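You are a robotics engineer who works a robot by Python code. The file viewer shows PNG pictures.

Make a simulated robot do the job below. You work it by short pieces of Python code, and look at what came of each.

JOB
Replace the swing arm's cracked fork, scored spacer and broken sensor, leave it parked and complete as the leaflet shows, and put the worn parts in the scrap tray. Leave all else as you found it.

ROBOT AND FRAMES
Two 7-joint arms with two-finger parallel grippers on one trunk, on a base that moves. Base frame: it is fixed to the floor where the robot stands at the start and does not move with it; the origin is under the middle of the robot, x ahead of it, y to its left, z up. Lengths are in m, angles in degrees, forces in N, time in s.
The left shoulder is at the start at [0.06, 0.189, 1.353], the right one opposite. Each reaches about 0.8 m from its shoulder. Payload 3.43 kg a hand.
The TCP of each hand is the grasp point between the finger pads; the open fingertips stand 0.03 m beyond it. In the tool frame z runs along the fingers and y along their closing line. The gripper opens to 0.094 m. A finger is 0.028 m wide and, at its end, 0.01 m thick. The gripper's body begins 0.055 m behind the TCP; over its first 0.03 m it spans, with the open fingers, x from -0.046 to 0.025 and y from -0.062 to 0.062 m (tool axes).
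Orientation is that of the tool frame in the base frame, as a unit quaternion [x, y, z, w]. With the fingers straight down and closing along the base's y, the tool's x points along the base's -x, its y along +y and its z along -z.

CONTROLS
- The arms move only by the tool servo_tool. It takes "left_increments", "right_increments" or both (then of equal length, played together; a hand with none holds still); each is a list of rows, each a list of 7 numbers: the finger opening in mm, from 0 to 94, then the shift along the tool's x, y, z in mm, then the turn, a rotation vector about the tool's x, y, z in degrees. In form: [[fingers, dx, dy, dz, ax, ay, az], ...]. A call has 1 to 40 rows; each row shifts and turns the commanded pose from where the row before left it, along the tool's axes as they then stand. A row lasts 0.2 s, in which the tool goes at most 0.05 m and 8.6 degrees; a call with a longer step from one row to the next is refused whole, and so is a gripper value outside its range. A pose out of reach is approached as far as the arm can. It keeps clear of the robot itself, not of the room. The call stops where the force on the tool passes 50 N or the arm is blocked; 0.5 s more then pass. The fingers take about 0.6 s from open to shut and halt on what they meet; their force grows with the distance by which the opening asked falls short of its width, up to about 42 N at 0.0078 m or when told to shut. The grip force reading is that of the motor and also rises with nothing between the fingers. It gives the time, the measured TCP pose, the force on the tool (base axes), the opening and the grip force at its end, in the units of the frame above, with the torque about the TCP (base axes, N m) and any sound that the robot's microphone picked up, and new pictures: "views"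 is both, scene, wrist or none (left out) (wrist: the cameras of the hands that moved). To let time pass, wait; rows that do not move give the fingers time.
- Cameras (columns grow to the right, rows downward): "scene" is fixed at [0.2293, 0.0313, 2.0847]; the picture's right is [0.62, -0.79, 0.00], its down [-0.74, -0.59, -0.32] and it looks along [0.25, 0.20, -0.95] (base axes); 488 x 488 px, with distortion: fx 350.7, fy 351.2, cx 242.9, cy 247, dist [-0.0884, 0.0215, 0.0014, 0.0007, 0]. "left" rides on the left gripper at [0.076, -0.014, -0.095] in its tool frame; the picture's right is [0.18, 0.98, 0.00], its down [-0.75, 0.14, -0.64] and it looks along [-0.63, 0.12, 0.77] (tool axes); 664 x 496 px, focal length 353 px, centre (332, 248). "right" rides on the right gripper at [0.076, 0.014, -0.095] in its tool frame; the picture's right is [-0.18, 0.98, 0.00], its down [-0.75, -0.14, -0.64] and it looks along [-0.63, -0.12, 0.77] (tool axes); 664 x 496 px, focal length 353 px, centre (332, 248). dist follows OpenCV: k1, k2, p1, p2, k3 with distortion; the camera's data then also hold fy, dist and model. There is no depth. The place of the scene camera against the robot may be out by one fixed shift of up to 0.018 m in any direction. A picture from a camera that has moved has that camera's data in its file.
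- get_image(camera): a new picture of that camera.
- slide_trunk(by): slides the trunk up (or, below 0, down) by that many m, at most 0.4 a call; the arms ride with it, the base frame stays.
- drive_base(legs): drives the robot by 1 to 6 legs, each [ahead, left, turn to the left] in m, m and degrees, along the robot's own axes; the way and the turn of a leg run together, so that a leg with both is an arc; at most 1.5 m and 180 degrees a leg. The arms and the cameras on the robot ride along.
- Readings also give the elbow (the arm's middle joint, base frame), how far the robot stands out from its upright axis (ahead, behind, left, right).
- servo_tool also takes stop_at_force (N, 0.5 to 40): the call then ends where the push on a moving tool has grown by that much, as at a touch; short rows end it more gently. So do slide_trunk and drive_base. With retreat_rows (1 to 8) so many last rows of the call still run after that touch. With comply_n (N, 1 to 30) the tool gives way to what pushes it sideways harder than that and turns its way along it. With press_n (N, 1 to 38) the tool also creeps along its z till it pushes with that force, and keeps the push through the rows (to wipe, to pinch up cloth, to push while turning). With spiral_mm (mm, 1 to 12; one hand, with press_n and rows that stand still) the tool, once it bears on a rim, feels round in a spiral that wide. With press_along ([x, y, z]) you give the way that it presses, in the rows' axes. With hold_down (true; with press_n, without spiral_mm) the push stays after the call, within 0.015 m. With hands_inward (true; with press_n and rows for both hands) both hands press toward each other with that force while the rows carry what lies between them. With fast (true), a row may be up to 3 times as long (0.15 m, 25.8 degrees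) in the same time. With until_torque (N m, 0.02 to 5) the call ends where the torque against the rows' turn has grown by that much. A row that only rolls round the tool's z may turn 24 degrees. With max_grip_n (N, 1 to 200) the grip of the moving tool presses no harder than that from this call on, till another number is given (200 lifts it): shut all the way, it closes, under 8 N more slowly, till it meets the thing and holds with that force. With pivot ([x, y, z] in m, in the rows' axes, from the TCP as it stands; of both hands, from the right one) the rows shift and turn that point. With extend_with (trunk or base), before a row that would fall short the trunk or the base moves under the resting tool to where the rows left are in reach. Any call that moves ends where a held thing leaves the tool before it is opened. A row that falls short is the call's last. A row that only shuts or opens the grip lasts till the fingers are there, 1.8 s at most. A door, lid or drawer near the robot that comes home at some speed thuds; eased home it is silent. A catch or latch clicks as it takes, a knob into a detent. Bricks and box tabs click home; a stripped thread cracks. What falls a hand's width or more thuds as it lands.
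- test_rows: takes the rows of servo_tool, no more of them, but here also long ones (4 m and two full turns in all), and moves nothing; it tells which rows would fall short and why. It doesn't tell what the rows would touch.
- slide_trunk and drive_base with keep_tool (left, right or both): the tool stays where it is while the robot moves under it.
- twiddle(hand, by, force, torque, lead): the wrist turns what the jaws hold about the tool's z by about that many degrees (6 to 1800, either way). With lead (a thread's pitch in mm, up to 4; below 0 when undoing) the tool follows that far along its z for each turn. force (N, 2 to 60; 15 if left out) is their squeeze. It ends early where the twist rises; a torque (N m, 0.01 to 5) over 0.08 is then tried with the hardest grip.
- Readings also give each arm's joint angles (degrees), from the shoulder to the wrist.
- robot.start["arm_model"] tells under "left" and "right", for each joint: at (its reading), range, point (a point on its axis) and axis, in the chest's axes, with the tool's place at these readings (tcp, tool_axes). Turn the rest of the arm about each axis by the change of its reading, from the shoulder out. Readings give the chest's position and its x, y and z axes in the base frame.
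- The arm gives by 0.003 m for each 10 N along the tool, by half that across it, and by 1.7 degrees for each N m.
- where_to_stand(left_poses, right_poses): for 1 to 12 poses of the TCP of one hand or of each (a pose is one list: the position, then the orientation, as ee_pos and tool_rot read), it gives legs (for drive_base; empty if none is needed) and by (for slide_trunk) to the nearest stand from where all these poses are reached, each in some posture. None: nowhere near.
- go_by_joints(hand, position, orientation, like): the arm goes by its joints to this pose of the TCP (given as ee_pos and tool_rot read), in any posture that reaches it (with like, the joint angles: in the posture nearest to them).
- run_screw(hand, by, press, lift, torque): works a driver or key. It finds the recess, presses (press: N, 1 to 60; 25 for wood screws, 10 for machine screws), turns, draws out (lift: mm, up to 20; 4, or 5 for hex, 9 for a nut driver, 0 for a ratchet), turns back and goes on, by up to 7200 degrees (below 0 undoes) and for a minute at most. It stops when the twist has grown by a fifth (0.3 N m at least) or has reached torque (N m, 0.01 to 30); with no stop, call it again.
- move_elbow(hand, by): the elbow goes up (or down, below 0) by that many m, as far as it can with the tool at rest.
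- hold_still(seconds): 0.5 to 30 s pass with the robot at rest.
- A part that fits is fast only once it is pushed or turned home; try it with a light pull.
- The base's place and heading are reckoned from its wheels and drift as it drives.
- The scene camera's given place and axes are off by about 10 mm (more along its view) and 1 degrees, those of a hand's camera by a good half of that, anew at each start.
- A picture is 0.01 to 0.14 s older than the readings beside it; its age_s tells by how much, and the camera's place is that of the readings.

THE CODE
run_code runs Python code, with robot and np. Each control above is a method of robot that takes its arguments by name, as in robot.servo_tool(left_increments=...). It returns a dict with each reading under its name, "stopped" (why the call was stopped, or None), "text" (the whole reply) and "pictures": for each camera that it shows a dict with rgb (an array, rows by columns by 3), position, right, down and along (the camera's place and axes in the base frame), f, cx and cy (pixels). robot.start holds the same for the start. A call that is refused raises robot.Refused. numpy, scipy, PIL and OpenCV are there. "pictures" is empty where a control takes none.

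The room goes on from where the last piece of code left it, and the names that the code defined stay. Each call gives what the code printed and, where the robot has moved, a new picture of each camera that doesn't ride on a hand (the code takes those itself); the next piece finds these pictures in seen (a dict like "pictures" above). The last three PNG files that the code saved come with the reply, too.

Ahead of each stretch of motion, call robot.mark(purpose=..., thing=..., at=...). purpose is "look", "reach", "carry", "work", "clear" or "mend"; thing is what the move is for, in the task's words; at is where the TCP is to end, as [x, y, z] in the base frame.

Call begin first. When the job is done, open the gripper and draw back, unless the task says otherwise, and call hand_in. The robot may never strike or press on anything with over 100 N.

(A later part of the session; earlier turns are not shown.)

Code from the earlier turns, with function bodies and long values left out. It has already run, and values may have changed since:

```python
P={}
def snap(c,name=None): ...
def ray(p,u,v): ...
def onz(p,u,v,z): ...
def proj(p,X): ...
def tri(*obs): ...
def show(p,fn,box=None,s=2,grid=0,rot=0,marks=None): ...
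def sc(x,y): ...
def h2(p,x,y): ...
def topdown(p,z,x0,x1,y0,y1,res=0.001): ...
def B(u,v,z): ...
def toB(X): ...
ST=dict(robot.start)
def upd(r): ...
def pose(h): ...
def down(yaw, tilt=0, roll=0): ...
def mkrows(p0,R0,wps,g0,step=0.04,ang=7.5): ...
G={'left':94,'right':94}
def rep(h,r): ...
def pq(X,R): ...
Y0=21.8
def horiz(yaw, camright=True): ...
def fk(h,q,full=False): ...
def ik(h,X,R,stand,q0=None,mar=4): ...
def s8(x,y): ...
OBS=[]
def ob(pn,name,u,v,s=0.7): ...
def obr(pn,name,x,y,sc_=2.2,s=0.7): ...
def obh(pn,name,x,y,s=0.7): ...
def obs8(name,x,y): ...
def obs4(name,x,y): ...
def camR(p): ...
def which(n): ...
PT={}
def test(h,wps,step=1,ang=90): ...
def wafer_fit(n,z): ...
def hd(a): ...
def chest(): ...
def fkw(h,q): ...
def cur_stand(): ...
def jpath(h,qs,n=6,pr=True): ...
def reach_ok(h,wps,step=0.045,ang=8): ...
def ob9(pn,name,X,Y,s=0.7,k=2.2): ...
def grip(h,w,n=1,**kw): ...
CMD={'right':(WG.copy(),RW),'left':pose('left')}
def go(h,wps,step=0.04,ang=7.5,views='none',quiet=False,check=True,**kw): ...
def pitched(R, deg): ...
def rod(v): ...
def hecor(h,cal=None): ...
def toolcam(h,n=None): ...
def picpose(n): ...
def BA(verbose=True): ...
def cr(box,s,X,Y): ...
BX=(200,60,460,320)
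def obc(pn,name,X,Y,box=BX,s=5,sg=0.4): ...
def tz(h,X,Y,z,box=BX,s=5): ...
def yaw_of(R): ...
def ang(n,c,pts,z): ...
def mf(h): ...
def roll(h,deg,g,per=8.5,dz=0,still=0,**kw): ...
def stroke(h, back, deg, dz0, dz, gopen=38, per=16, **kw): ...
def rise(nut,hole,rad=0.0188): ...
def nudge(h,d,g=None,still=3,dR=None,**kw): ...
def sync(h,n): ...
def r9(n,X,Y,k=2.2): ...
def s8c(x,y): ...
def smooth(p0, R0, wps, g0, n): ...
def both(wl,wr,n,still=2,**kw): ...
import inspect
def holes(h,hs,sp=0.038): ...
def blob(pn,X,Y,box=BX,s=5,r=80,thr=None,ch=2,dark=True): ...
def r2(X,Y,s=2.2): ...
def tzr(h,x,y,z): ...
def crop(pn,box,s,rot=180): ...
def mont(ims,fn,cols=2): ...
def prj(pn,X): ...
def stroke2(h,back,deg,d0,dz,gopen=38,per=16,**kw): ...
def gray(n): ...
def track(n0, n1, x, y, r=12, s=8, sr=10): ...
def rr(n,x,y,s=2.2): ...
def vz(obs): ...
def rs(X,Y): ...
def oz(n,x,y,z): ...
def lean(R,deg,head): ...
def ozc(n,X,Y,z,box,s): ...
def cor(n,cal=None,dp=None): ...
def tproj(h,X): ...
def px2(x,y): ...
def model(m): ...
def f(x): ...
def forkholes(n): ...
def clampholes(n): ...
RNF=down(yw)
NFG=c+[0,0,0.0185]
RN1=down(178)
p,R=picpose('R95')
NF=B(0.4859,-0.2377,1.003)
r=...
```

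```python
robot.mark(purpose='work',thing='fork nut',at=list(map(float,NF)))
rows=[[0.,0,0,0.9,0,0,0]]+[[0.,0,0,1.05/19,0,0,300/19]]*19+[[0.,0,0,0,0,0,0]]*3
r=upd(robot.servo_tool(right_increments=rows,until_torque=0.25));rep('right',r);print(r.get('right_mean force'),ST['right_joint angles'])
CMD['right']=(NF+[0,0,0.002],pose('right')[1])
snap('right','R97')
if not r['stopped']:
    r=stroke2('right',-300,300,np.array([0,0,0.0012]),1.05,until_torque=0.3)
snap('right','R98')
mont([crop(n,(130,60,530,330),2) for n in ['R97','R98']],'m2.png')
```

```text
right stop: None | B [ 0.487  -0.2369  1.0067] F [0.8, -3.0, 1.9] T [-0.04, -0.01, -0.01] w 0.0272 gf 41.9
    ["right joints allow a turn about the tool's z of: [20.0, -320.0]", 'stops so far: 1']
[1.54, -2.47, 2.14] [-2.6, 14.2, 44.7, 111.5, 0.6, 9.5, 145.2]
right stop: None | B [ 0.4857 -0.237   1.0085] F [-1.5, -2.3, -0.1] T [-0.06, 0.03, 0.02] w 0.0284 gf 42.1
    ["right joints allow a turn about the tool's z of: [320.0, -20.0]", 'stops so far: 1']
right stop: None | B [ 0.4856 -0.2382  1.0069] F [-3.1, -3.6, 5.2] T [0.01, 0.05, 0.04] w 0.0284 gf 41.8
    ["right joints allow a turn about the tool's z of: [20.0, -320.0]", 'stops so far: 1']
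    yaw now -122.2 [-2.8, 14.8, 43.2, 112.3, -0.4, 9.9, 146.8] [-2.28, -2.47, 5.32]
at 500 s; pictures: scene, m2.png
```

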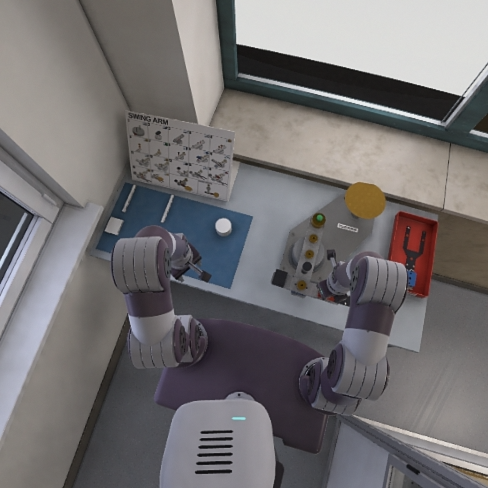

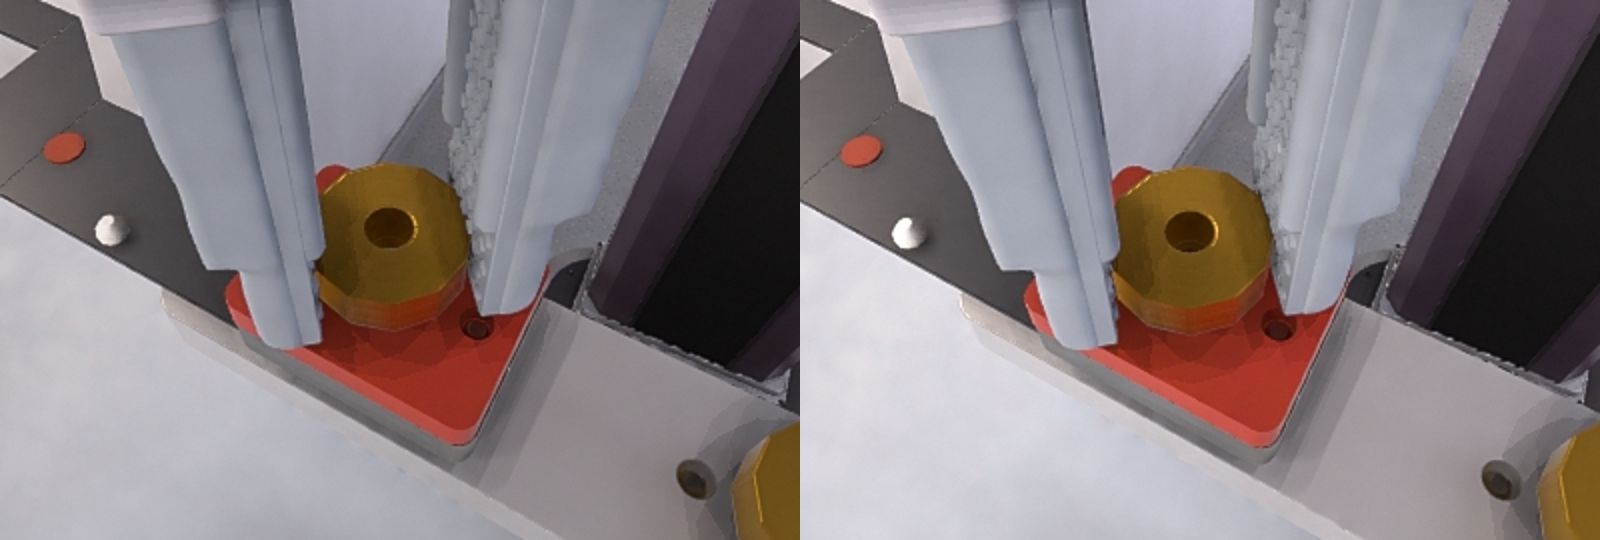

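```python
r=stroke2('right',-300,300,np.array([-0.0003,-0.0004,0.0005]),0.9,until_torque=0.3)
if not r['stopped']:
    r=stroke2('right',-300,300,np.array([0,0,0.0005]),0.9,per=12,until_torque=0.3)
snap('right','R99')
mont([crop(n,(130,60,530,330),2) for n in ['R98','R99']],'m2.png')
```

```text
right stop: None | B [ 0.486  -0.2361  1.0048] F [0.8, 0.6, -0.2] T [-0.05, -0.03, 0.03] w 0.0291 gf 42.4
    ["right joints allow a turn about the tool's z of: [320.0, -20.0]", 'stops so far: 1']
right stop: None | B [ 0.4871 -0.2384  1.0034] F [0.5, 1.5, -0.1] T [0.02, -0.04, -0.05] w 0.0291 gf 41.7
    ["right joints allow a turn about the tool's z of: [20.0, -320.0]", 'stops so far: 1']
    yaw now -121.7 [-2.8, 16.7, 40.5, 114.7, 0.0, 7.7, 146.0] [1.59, 1.47, 0.07]
right stop: None | B [ 0.486  -0.2364  1.0044] F [-0.3, -0.3, 0.6] T [-0.02, 0.05, 0.05] w 0.027 gf 41.9
    ["right joints allow a turn about the tool's z of: [320.0, -20.0]", 'stops so far: 1']
right stop: None | B [ 0.4857 -0.2353  1.0037] F [2.0, -2.1, -0.3] T [-0.04, -0.04, -0.02] w 0.027 gf 42.1
    ["right joints allow a turn about the tool's z of: [20.0, -320.0]", 'stops so far: 1']
    yaw now -122.0 [-2.9, 16.9, 40.0, 114.8, 0.3, 8.1, 146.0] [0.83, -2.05, -0.76]
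at 519 s; pictures: scene, m2.png
```

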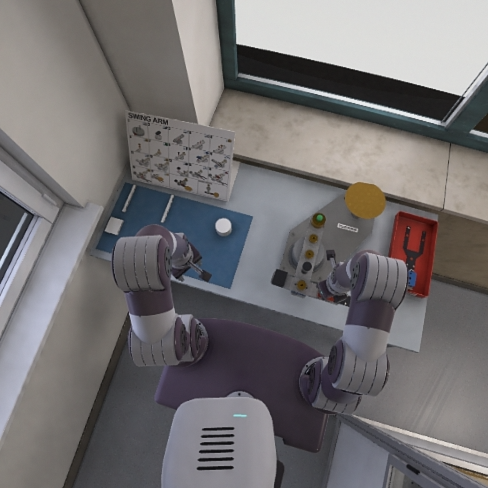

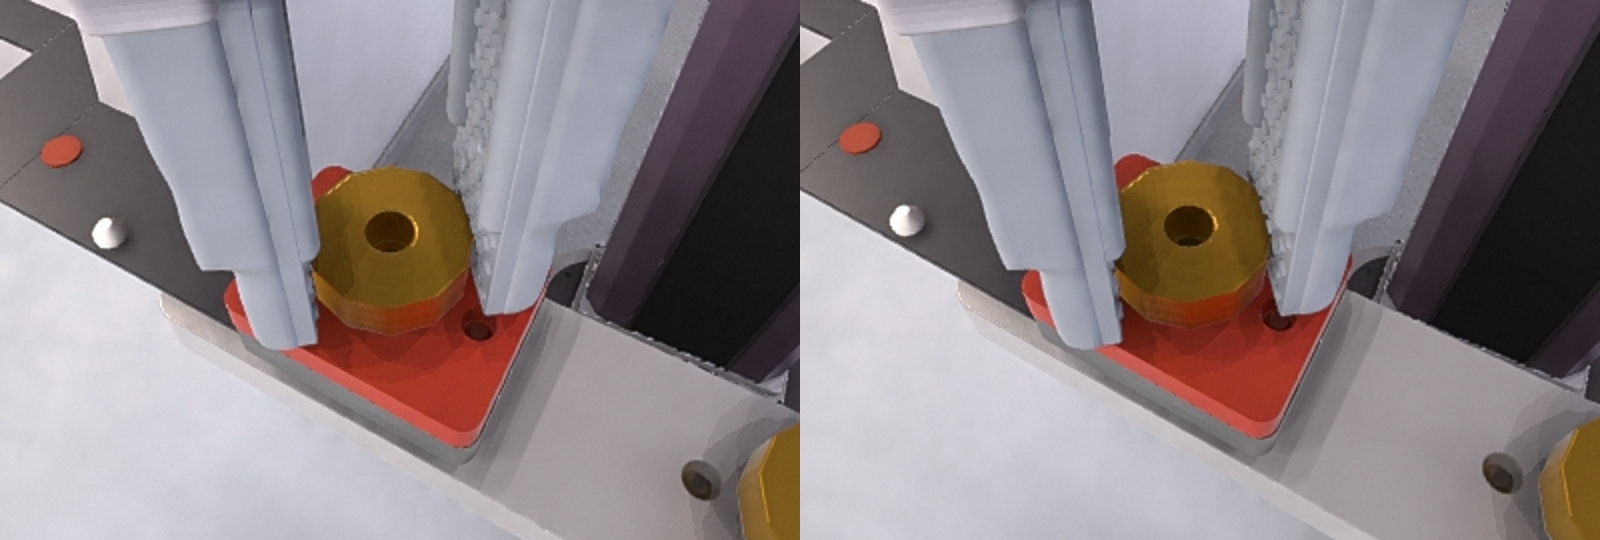

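```python
r=stroke2('right',-300,296,np.array([0,0,0.001]),0.8,per=8,until_torque=0.4)
print(r.get('heard'))
snap('right','R100')
mont([crop(n,(130,60,530,330),2) for n in ['R99','R100']],'m2.png')
```

```text
right stop: None | B [ 0.4852 -0.2372  1.007 ] F [-0.5, 0.4, -0.7] T [-0.03, 0.03, 0.07] w 0.0285 gf 41.3
    ["right joints allow a turn about the tool's z of: [320.0, -20.0]", 'stops so far: 1']
right stop: None | B [ 0.4855 -0.2371  1.0044] F [-0.7, 0.9, 0.1] T [0.05, -0.05, 0.11] w 0.0284 gf 42.2
    ["right joints allow a turn about the tool's z of: [30.0, -310.0]", 'stops so far: 1']
    yaw now -117.6 [-2.8, 16.5, 38.8, 115.7, 0.5, 8.9, 141.4] [-0.37, 0.21, -0.31]
None
at 533 s; pictures: scene, m2.png
```

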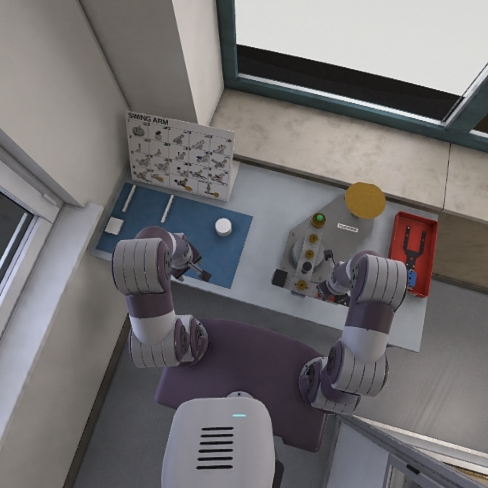

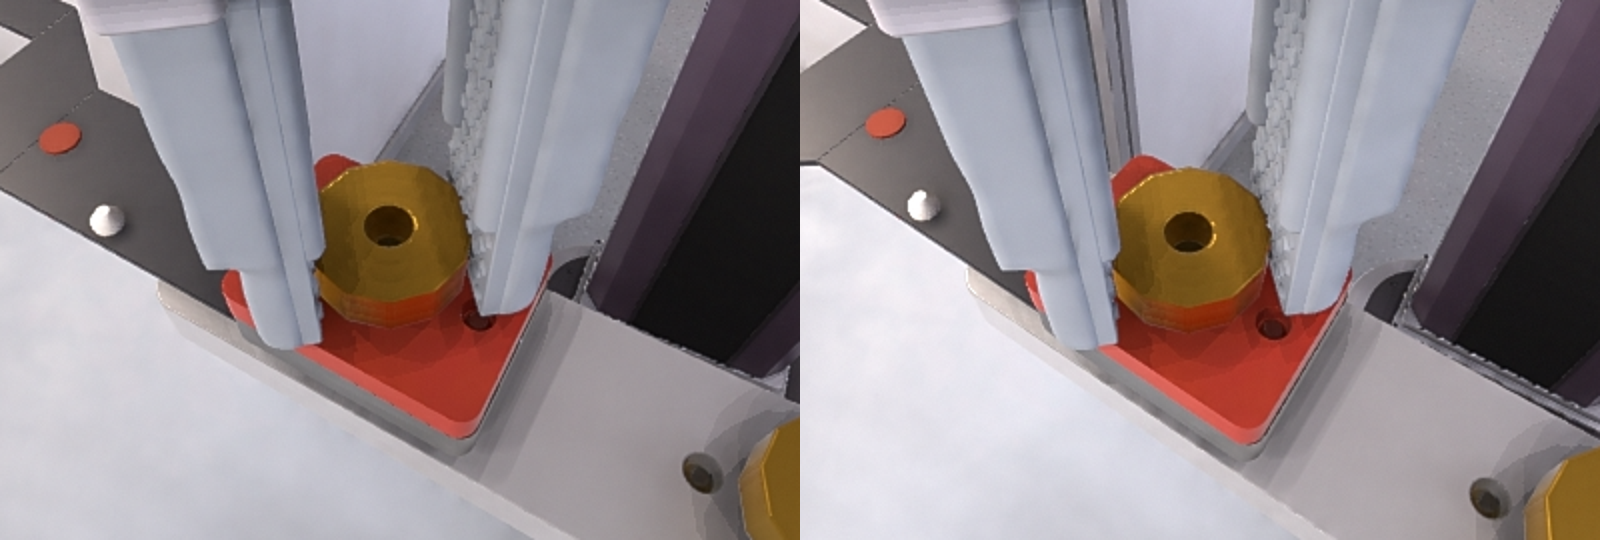

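```python
r=roll('right',27,0,per=3,still=0,until_torque=0.35)
print(r.get('heard'))
snap('right','R101')
mont([crop(n,(130,60,530,330),2) for n in ['R100','R101']],'m2.png')
```

```text
right stop: None | B [ 0.4855 -0.2373  1.0044] F [-2.3, 1.4, -1.3] T [0.04, 0.01, 0.42] w 0.0284 gf 42.4
    ["right joints allow a turn about the tool's z of: [0.0, -340.0]", 'stops so far: 1']
    yaw now -144.0 [-2.8, 16.6, 38.7, 115.6, 0.2, 9.3, 168.2] None
None
at 536 s; pictures: scene, m2.png
```

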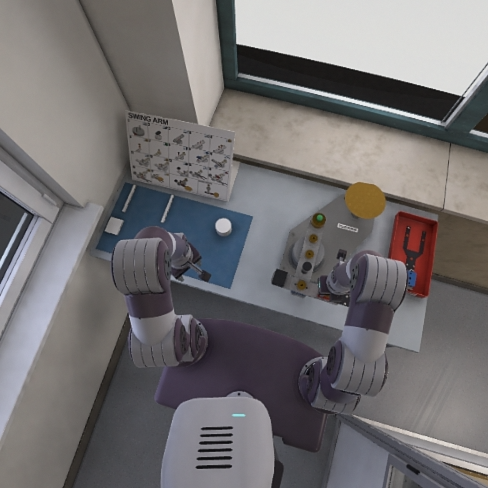

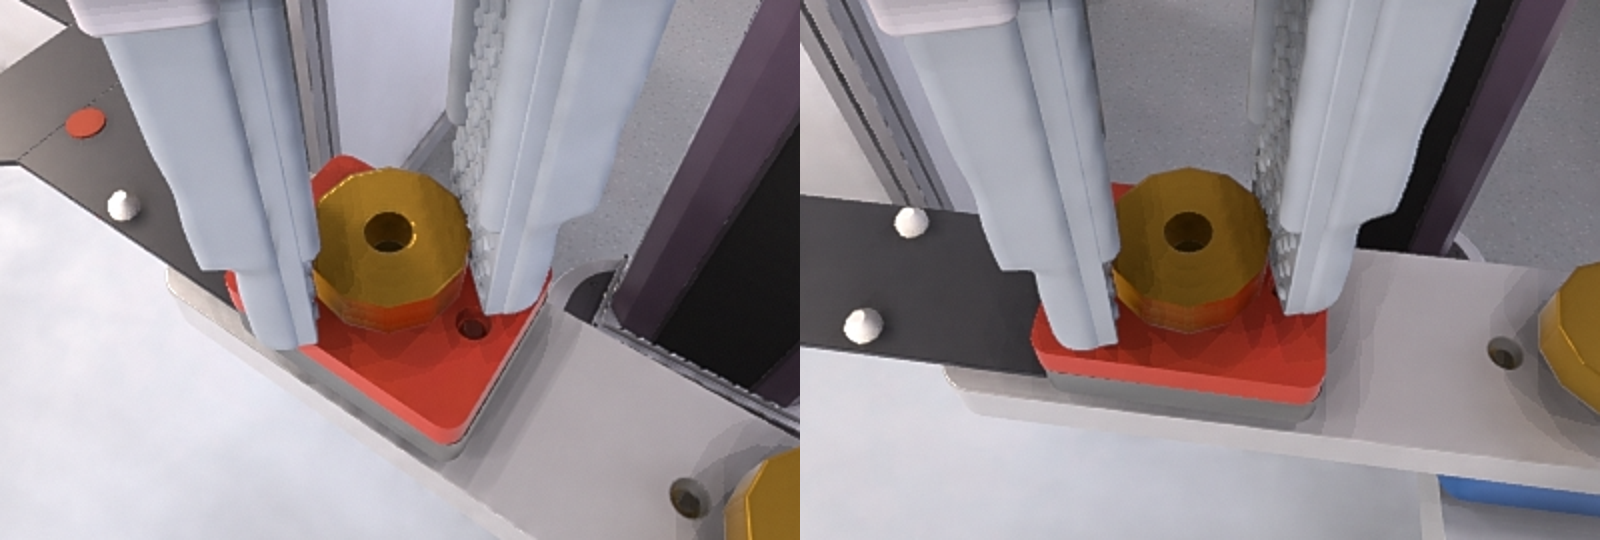

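```python
mont([crop(n,(0,0,664,496),1,rot=90) for n in ['R8','R9','R10']],'m1.png',cols=3)
mont([crop(n,(0,0,664,496),1,rot=90) for n in ['R11','R12','R13']],'m2.png',cols=3)
for n in ['R7','R8','R9','R10','R11','R12','R13','R14']:
    if n in P:
        p,R=picpose(n);print(n,toB(p),np.round(toB(R.apply([0,0,1])),3),np.round(toB(R.apply([0,1,0])),3),[o[1] for o in OBS if o[0]==n])
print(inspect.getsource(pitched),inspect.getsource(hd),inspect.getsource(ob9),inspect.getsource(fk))
```

```text
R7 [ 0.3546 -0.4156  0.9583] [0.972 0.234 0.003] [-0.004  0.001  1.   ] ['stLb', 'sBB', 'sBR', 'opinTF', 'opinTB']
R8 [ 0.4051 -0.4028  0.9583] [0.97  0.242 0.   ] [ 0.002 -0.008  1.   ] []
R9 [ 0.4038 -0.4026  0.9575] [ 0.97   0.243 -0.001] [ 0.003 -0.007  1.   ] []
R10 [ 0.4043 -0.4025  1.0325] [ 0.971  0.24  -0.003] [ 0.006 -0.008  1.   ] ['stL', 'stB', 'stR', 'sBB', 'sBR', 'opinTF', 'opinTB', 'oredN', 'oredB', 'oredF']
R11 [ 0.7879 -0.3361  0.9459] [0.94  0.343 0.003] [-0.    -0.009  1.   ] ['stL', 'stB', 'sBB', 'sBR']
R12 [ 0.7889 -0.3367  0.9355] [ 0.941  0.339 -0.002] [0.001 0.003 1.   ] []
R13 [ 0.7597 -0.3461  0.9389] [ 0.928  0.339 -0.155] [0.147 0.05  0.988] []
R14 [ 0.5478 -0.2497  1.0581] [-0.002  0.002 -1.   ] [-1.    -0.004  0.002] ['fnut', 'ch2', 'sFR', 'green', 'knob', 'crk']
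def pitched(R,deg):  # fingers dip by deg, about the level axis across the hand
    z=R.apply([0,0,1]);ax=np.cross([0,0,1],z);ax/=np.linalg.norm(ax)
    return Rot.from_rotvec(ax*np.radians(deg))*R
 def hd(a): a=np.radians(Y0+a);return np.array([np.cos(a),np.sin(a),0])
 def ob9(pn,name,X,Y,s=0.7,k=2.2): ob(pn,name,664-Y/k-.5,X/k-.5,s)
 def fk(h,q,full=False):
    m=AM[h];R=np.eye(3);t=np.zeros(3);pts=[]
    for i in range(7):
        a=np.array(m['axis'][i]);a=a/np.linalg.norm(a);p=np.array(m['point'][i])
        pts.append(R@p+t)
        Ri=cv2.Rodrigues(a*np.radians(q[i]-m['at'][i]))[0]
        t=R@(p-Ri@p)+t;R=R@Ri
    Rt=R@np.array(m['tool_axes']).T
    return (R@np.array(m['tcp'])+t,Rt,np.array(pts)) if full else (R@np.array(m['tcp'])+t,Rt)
at 536 s; pictures: m1.png, m2.png
```

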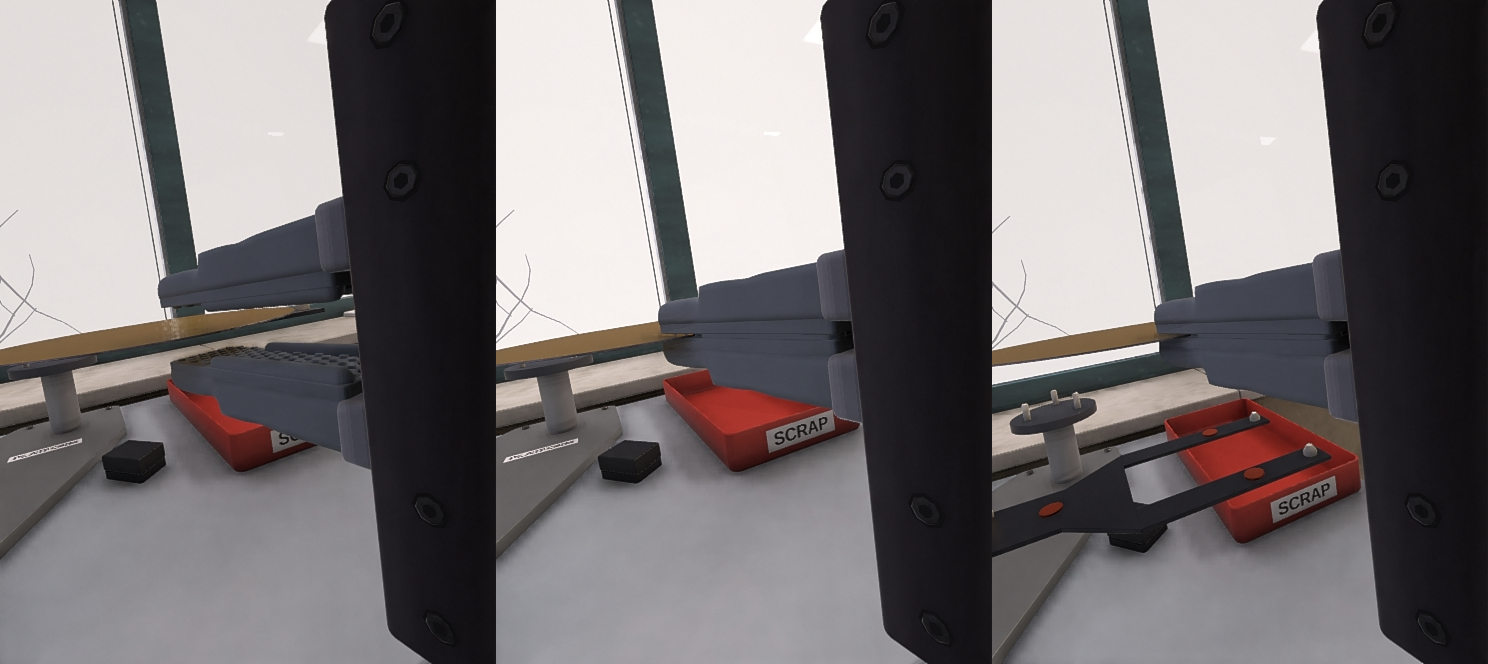

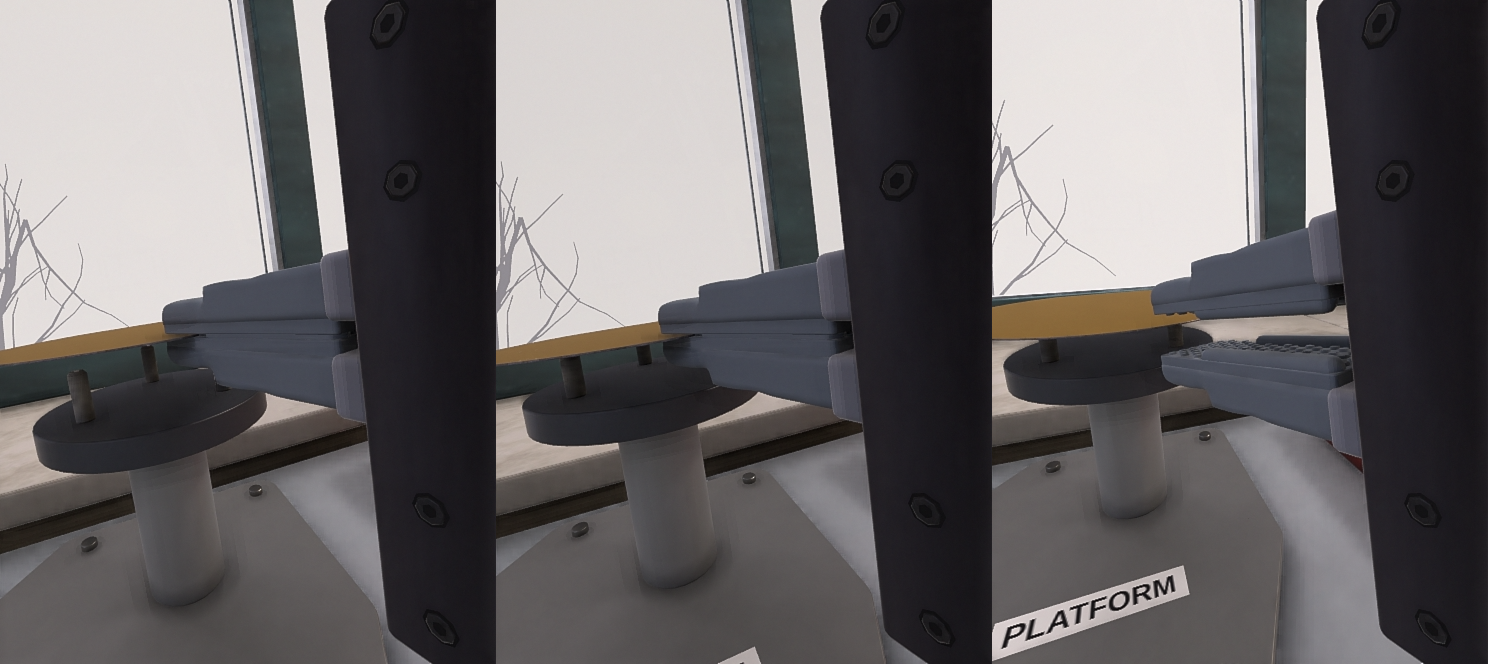

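```python
STN=(PT['stL']+PT['stR']+PT['stB'])/3;print(toB(STN),toB(picpose('R12')[0]))
p12,R12_=picpose('R12')
RS=horiz(Y0+20,False);SG=p12.copy();SG[2]=0.9348
Rp=pitched(RS,9);OUT=SG-Rp.apply([0,0,0.033])
st=cur_stand();print(st)
e,q4=ik('right',OUT,Rp,st,q0=[22,98,-1,68,-44,-79,100]);print(e,q4.round(0))
e,q5=ik('right',SG,RS,st,q0=q4);print(e,q5.round(0))
UP=B(0.4859,-0.2376,1.055);RU=down(-122)
e,q0=ik('right',UP,RU,st,q0=[-3,10,40,115,0,10,146]);print(e,q0.round(0))
qs=[q0,[6,24,32,108,0,-16,122],[17,50,17,100,-20,-48,104],[23,76,4,90,-40,-70,98],q4]
pb=jpath('right',qs,2)
P['S22']=snap('scene')
mont([crop(n,(330,165,400,235),10,rot=0) for n in ['S6','S22']],'m2.png')
```

```text
[ 0.8665 -0.3091  0.9339] [ 0.7889 -0.3367  0.9355]
(np.float64(0.15533558610396936), np.float64(-0.05836022352370076), np.float64(21.480112200399475), np.float64(1.2586))
7.1200180125106306e-06 [ 25.  88.   1.  82. -47. -75.  96.]
8.342210118077398e-06 [ 22.  97.  -1.  69. -44. -79. 100.]
5.310652259539909e-06 [ -3.   7.  37. 117.  -0.  18. 146.]
[  2.  16.  34. 113.  -0.   1. 134.] tip [ 0.577 -0.261  1.013] cam [ 0.604 -0.217  1.15 ] wr [ 0.512 -0.259  1.239] el [ 0.399 -0.255  1.487]
[  6.  24.  32. 108.   0. -16. 122.] tip [ 0.658 -0.298  1.015] cam [ 0.642 -0.238  1.148] wr [ 0.534 -0.284  1.214] el [ 0.427 -0.272  1.464]
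[ 12.  37.  24. 104. -10. -32. 113.] tip [ 0.728 -0.334  1.016] cam [ 0.669 -0.262  1.13 ] wr [ 0.558 -0.32   1.178] el [ 0.459 -0.3    1.431]
[ 17.  50.  17. 100. -20. -48. 104.] tip [ 0.776 -0.361  1.019] cam [ 0.68  -0.288  1.103] wr [ 0.572 -0.36   1.136] el [ 0.481 -0.332  1.391]
[ 20.  63.  10.  95. -30. -59. 101.] tip [ 0.798 -0.357  1.001] cam [ 0.68  -0.297  1.065] wr [ 0.58  -0.384  1.085] el [ 0.497 -0.354  1.343]
[ 23.  76.   4.  90. -40. -70.  98.] tip [ 0.8   -0.347  0.981] cam [ 0.666 -0.304  1.023] wr [ 0.578 -0.406  1.031] el [ 0.503 -0.373  1.291]
[ 24.  82.   3.  86. -43. -72.  97.] tip [ 0.794 -0.343  0.958] cam [ 0.657 -0.306  0.996] wr [ 0.574 -0.412  1.001] el [ 0.503 -0.38   1.262]
[ 25.  88.   1.  82. -47. -75.  96.] tip [ 0.786 -0.338  0.935] cam [ 0.646 -0.308  0.968] wr [ 0.568 -0.417  0.972] el [ 0.5   -0.385  1.234]
at 536 s; pictures: m2.png
```

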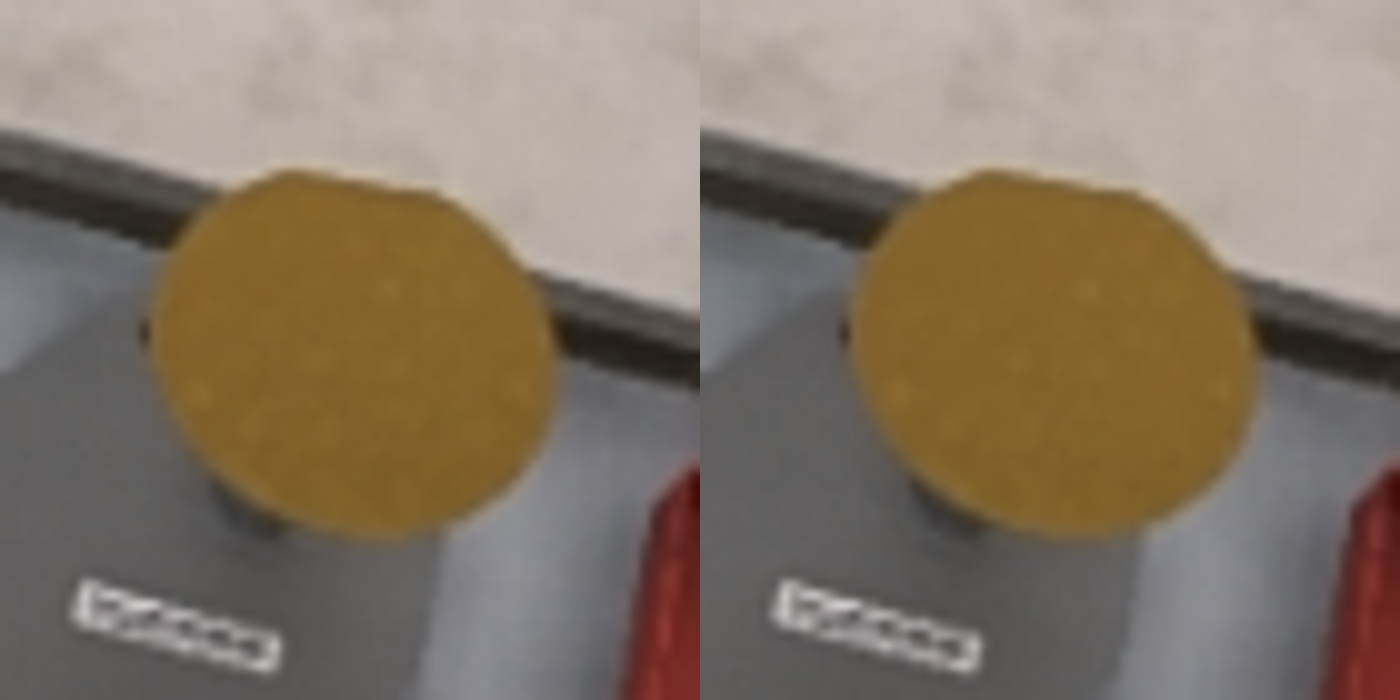

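```python
h20=hd(20)
def tipp(tip,R): return tip-R.apply([0,0,0.03])
RA=pitched(RS,19);RB=pitched(RS,11)
A_=tipp(SG-0.022*h20+[0,0,0.045],RA);B_=tipp(SG-0.008*h20,RB)
wp=[(p_,R_,g) for (p_,R_),g in zip(pb[:3],(36,30,26))]+[(pb[3][0]+B(-0.012,0,0),pb[3][1],22),(A_,RA,18),(B_,RB,16)]
for X,R_ in((A_,RA),(B_,RB)):
    e,q=ik('right',X,R_,st,q0=q4);print(round(e,2),q.round(0),toB(fkw('right',q)[2][5]))
p0=(B(0.4857,-0.2373,1.0044),pose('right')[1])
pts=smooth(UP,RU,wp,40,24)
t=robot.test_rows(right_increments=mkrows(*p0,[(UP,RU,40,0.025)]+pts,38,step=1,ang=8.5))['text'];print(t)
if 'every row' in t:
    robot.mark(purpose='clear',thing='fork nut',at=list(map(float,UP)))
    grip('right',38);CMD['right']=p0
    r=go('right',[(UP,RU,40,0.02)])
    snap('right','R102');show(P['R102'],'a.png',(0,0,664,496),2.2,rot=180)
    robot.mark(purpose='reach',thing='wafer',at=list(map(float,SG)))
    r=both(None,wp,24,still=3)
    snap('right','R103');show(P['R103'],'b.png',s=2.2,rot=90)
```

```text
0.0 [ 26.  73.  -1.  99. -49. -65.  97.] [ 0.5592 -0.4203  1.0561]
0.0 [ 26.  86.   2.  84. -47. -73.  96.] [ 0.5643 -0.4185  0.9794]
every row is in reach
right stop: None | B [ 0.4862 -0.237   1.0079] F [-0.2, 0.0, -0.3] T [0.03, -0.03, 0.02] w 0.0384 gf 0.1
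    ["right joints allow a turn about the tool's z of: [0.0, -340.0]", 'stops so far: 1']
right stop: None | B [ 0.4876 -0.2365  1.0582] F [0.1, 0.5, -0.1] T [-0.01, 0.01, -0.03] w 0.0394 gf 0.1
    ["right joints allow a turn about the tool's z of: [20.0, -320.0]", 'stops so far: 1']
    meas-target mm [1.7418 1.0918 3.2   ] deg [ 0.06 -0.1  -0.51]
right stop: None | B [ 0.7519 -0.3531  0.9435] F [0.1, 0.0, -0.8] T [0.02, -0.01, 0.02] w 0.0167 gf 0.1
    ["right joints allow a turn about the tool's z of: [70.0, -290.0]", 'stops so far: 1']
    meas-target mm [-1.8212 -3.5602  2.9757] deg [-0.1   0.1  -0.89] [25.7, 56.7, 69.1, 29.4, -51.7, -62.3, 109.5]
at 543 s; pictures: scene, a.png, b.png
```

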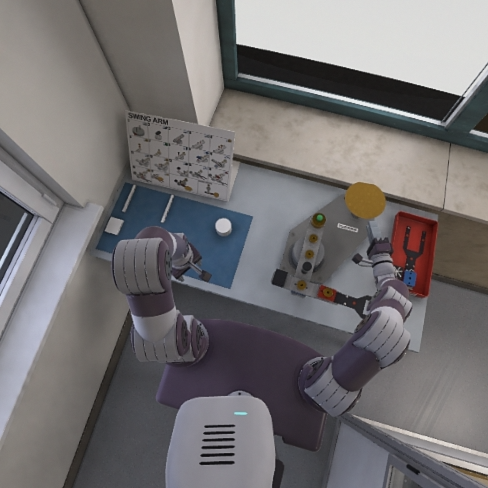

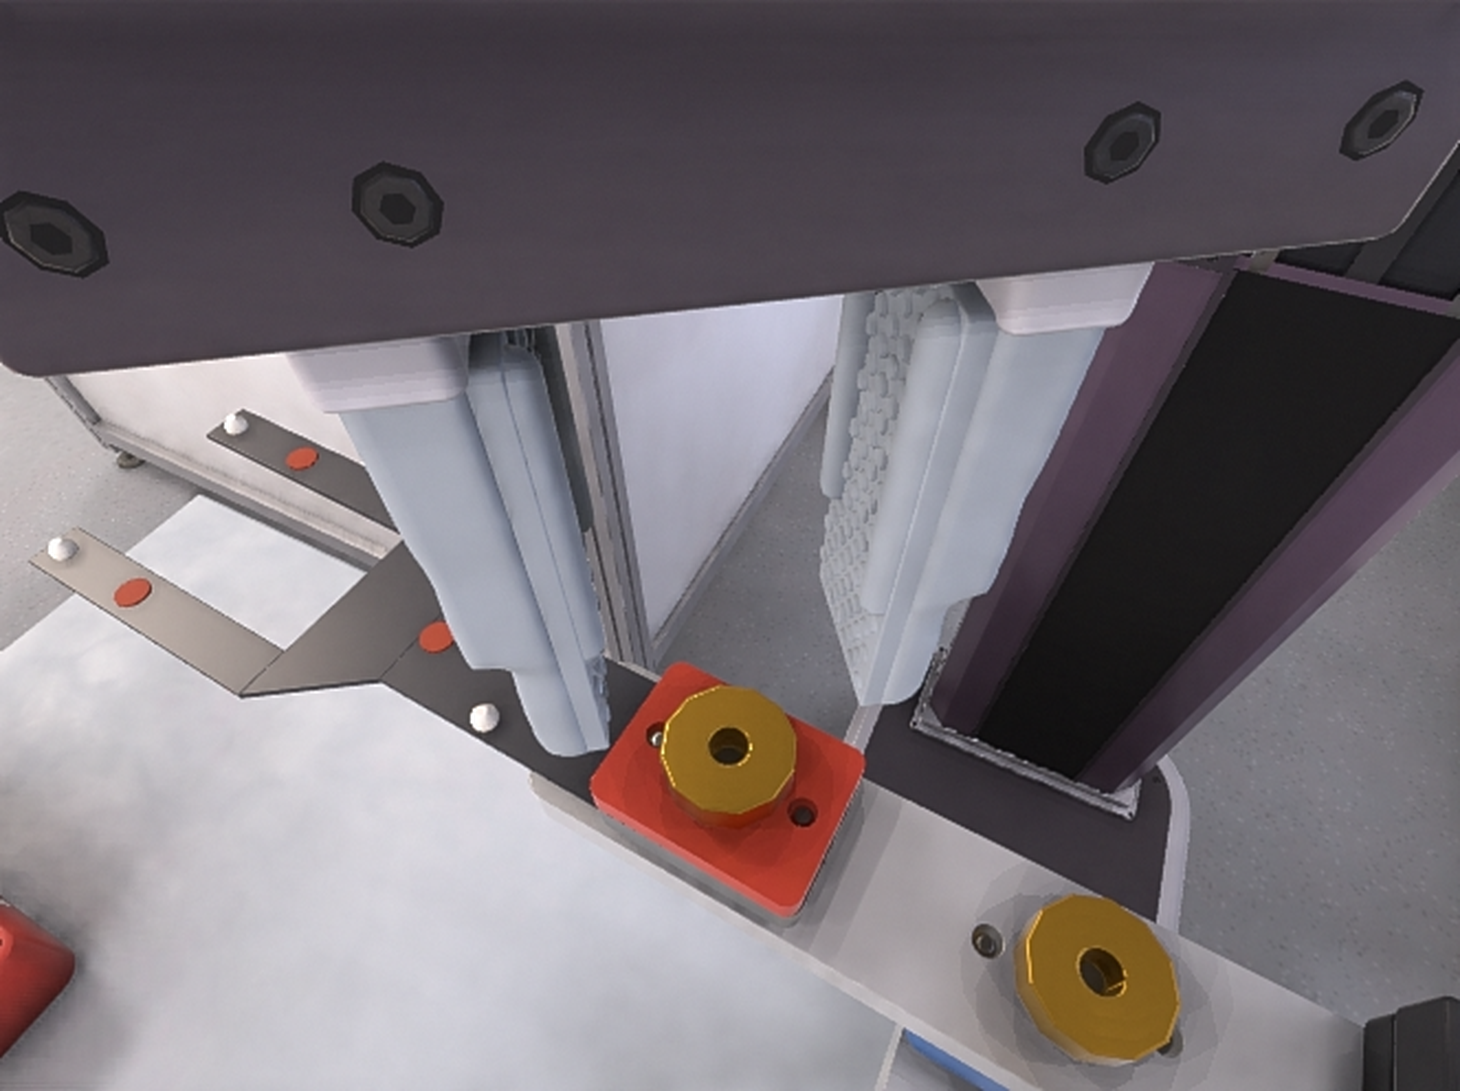

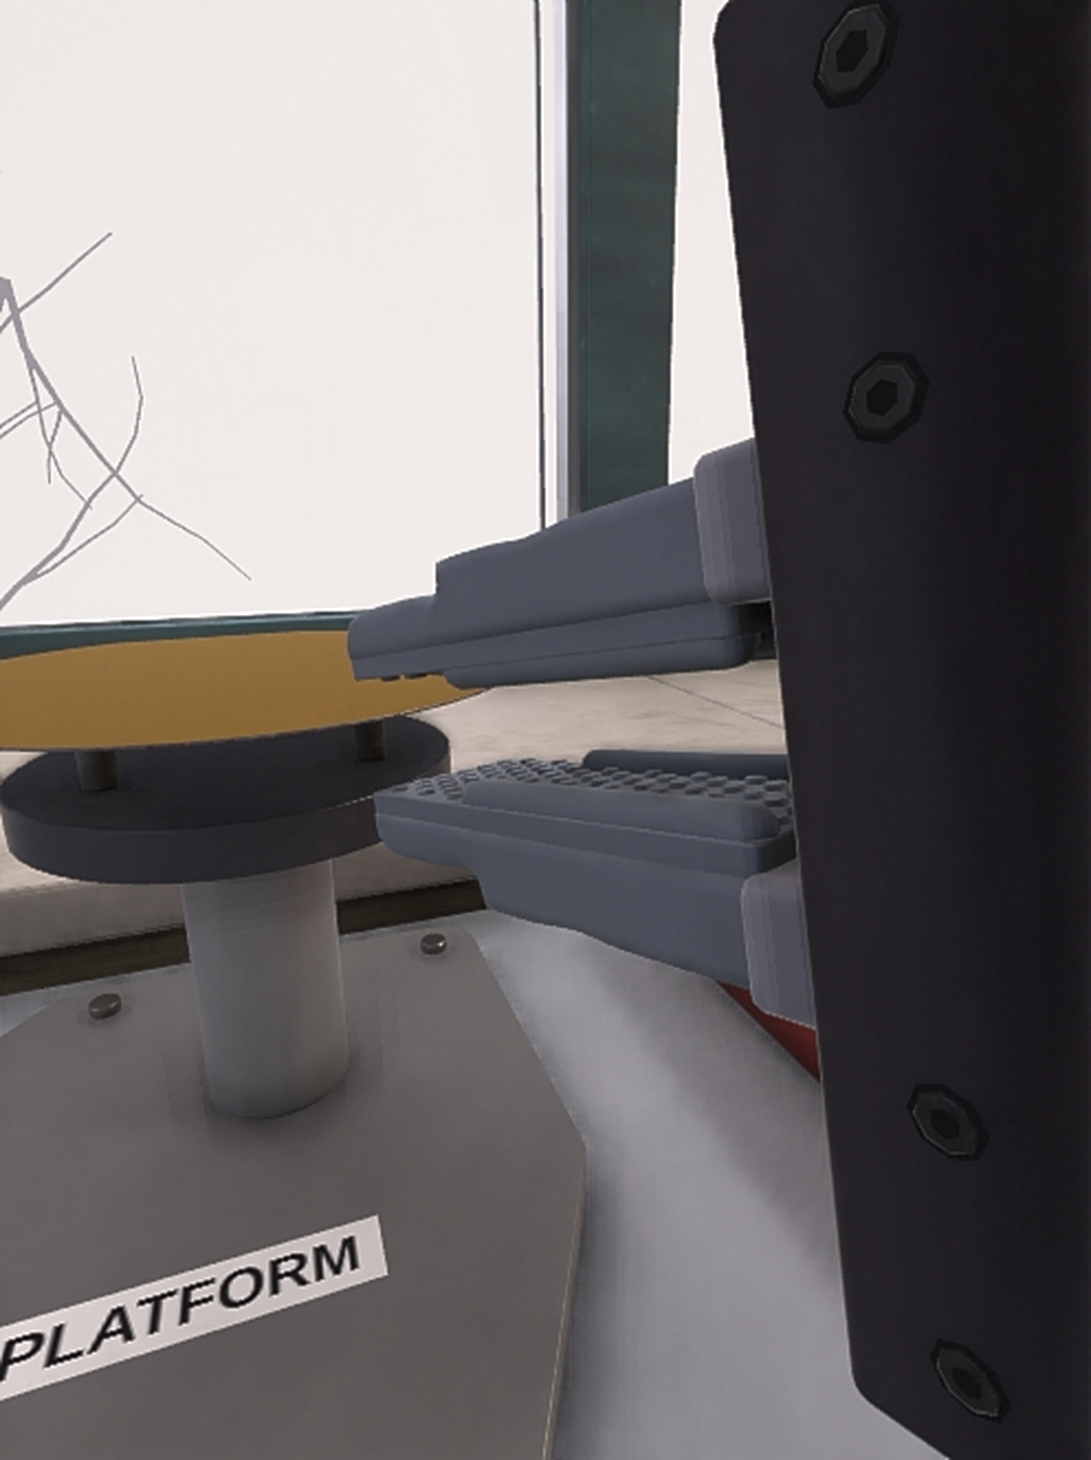

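```python
obr('R102','lnut2',1103,972);obr('R102','ld2',986,942);obr('R102','fd2t',658,739,s=1.0);obr('R102','fd1t',804,816,s=1.0)
ob9('R103','sBB',105,1004);ob9('R103','sBR',433,942)
show(P['R13'],'a.png',s=2.2,rot=90);show(P['R12'],'b.png',s=2.2,rot=90)
BA()
for nm,x,y,z in [('redB',132,592,0.956),('redF',302,457,0.956),('redN',434,636,0.9565),('pinB',63,549,0.958),('pinF',235,424,0.958),('pinNB',484,718,0.958),('nut',730,746,0.985)]:
    print(nm,oz('R102',x,y,z))
for k in ['oredB','oredF','oredN','opinTB','opinTF','opinNB','fnut']: print(k,toB(PT[k]))
p,R=picpose('R103');print(toB(p),toB(R.apply([0,0,1])),toB(R.apply([0,1,0])))
print(toB(fkw('right',ST['right_joint angles'])[2]).round(3) if False else [toB(x).round(3) for x in fkw('right',ST['right_joint angles'])[2]])
```

```text
cost 155.5 1322 bad [('L30', 'sFR', array([-1.5, -0.6])), ('L5', 'fh2', array([1.5, 0. ])), ('R5', 'sBB', array([-0.5,  1.6])), ('R78', 'fd1t', array([0.2, 1.6]))]
left [ 0.0866  0.2658 -1.2632] [ 0.5963  0.0881 -0.0034]
right [-2.0298  0.7392 11.2859] [ 0.9369  0.4737 -0.4066]
scene [-8.9935  3.8312 -9.1614] [-0.6094 -0.7082  0.9123]
odo3 [-0.0007 -0.0013  0.003 ]
redB [ 0.507  -0.4262  0.956 ]
redF [ 0.442 -0.423  0.956]
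redN [ 0.4801 -0.334   0.9565]
pinB [ 0.5055 -0.4576  0.958 ]
pinF [ 0.4411 -0.4547  0.958 ]
pinNB [ 0.4951 -0.3046  0.958 ]
nut [ 0.4849 -0.2375  0.985 ]
oredB [ 0.5158 -0.4222  0.9565]
oredF [ 0.452  -0.4211  0.9561]
oredN [ 0.4855 -0.3317  0.9569]
opinTB [ 0.5149 -0.4548  0.9598]
opinTF [ 0.4513 -0.4541  0.959 ]
opinNB [ 0.4996 -0.3043  0.9582]
fnut [ 0.4875 -0.2376  0.9859]
[ 0.7501 -0.3517  0.944 ] [ 0.9264  0.3233 -0.1928] [0.1827 0.0618 0.9812]
[array([ 0.214, -0.251,  1.148]), array([ 0.214, -0.251,  1.248]), array([ 0.333, -0.309,  1.335]), array([ 0.431, -0.357,  1.214]), array([ 0.492, -0.386,  1.15 ]), array([ 0.561, -0.42 ,  0.983]), array([ 0.626, -0.398,  0.97 ])]
at 543 s; pictures: a.png, b.png
```

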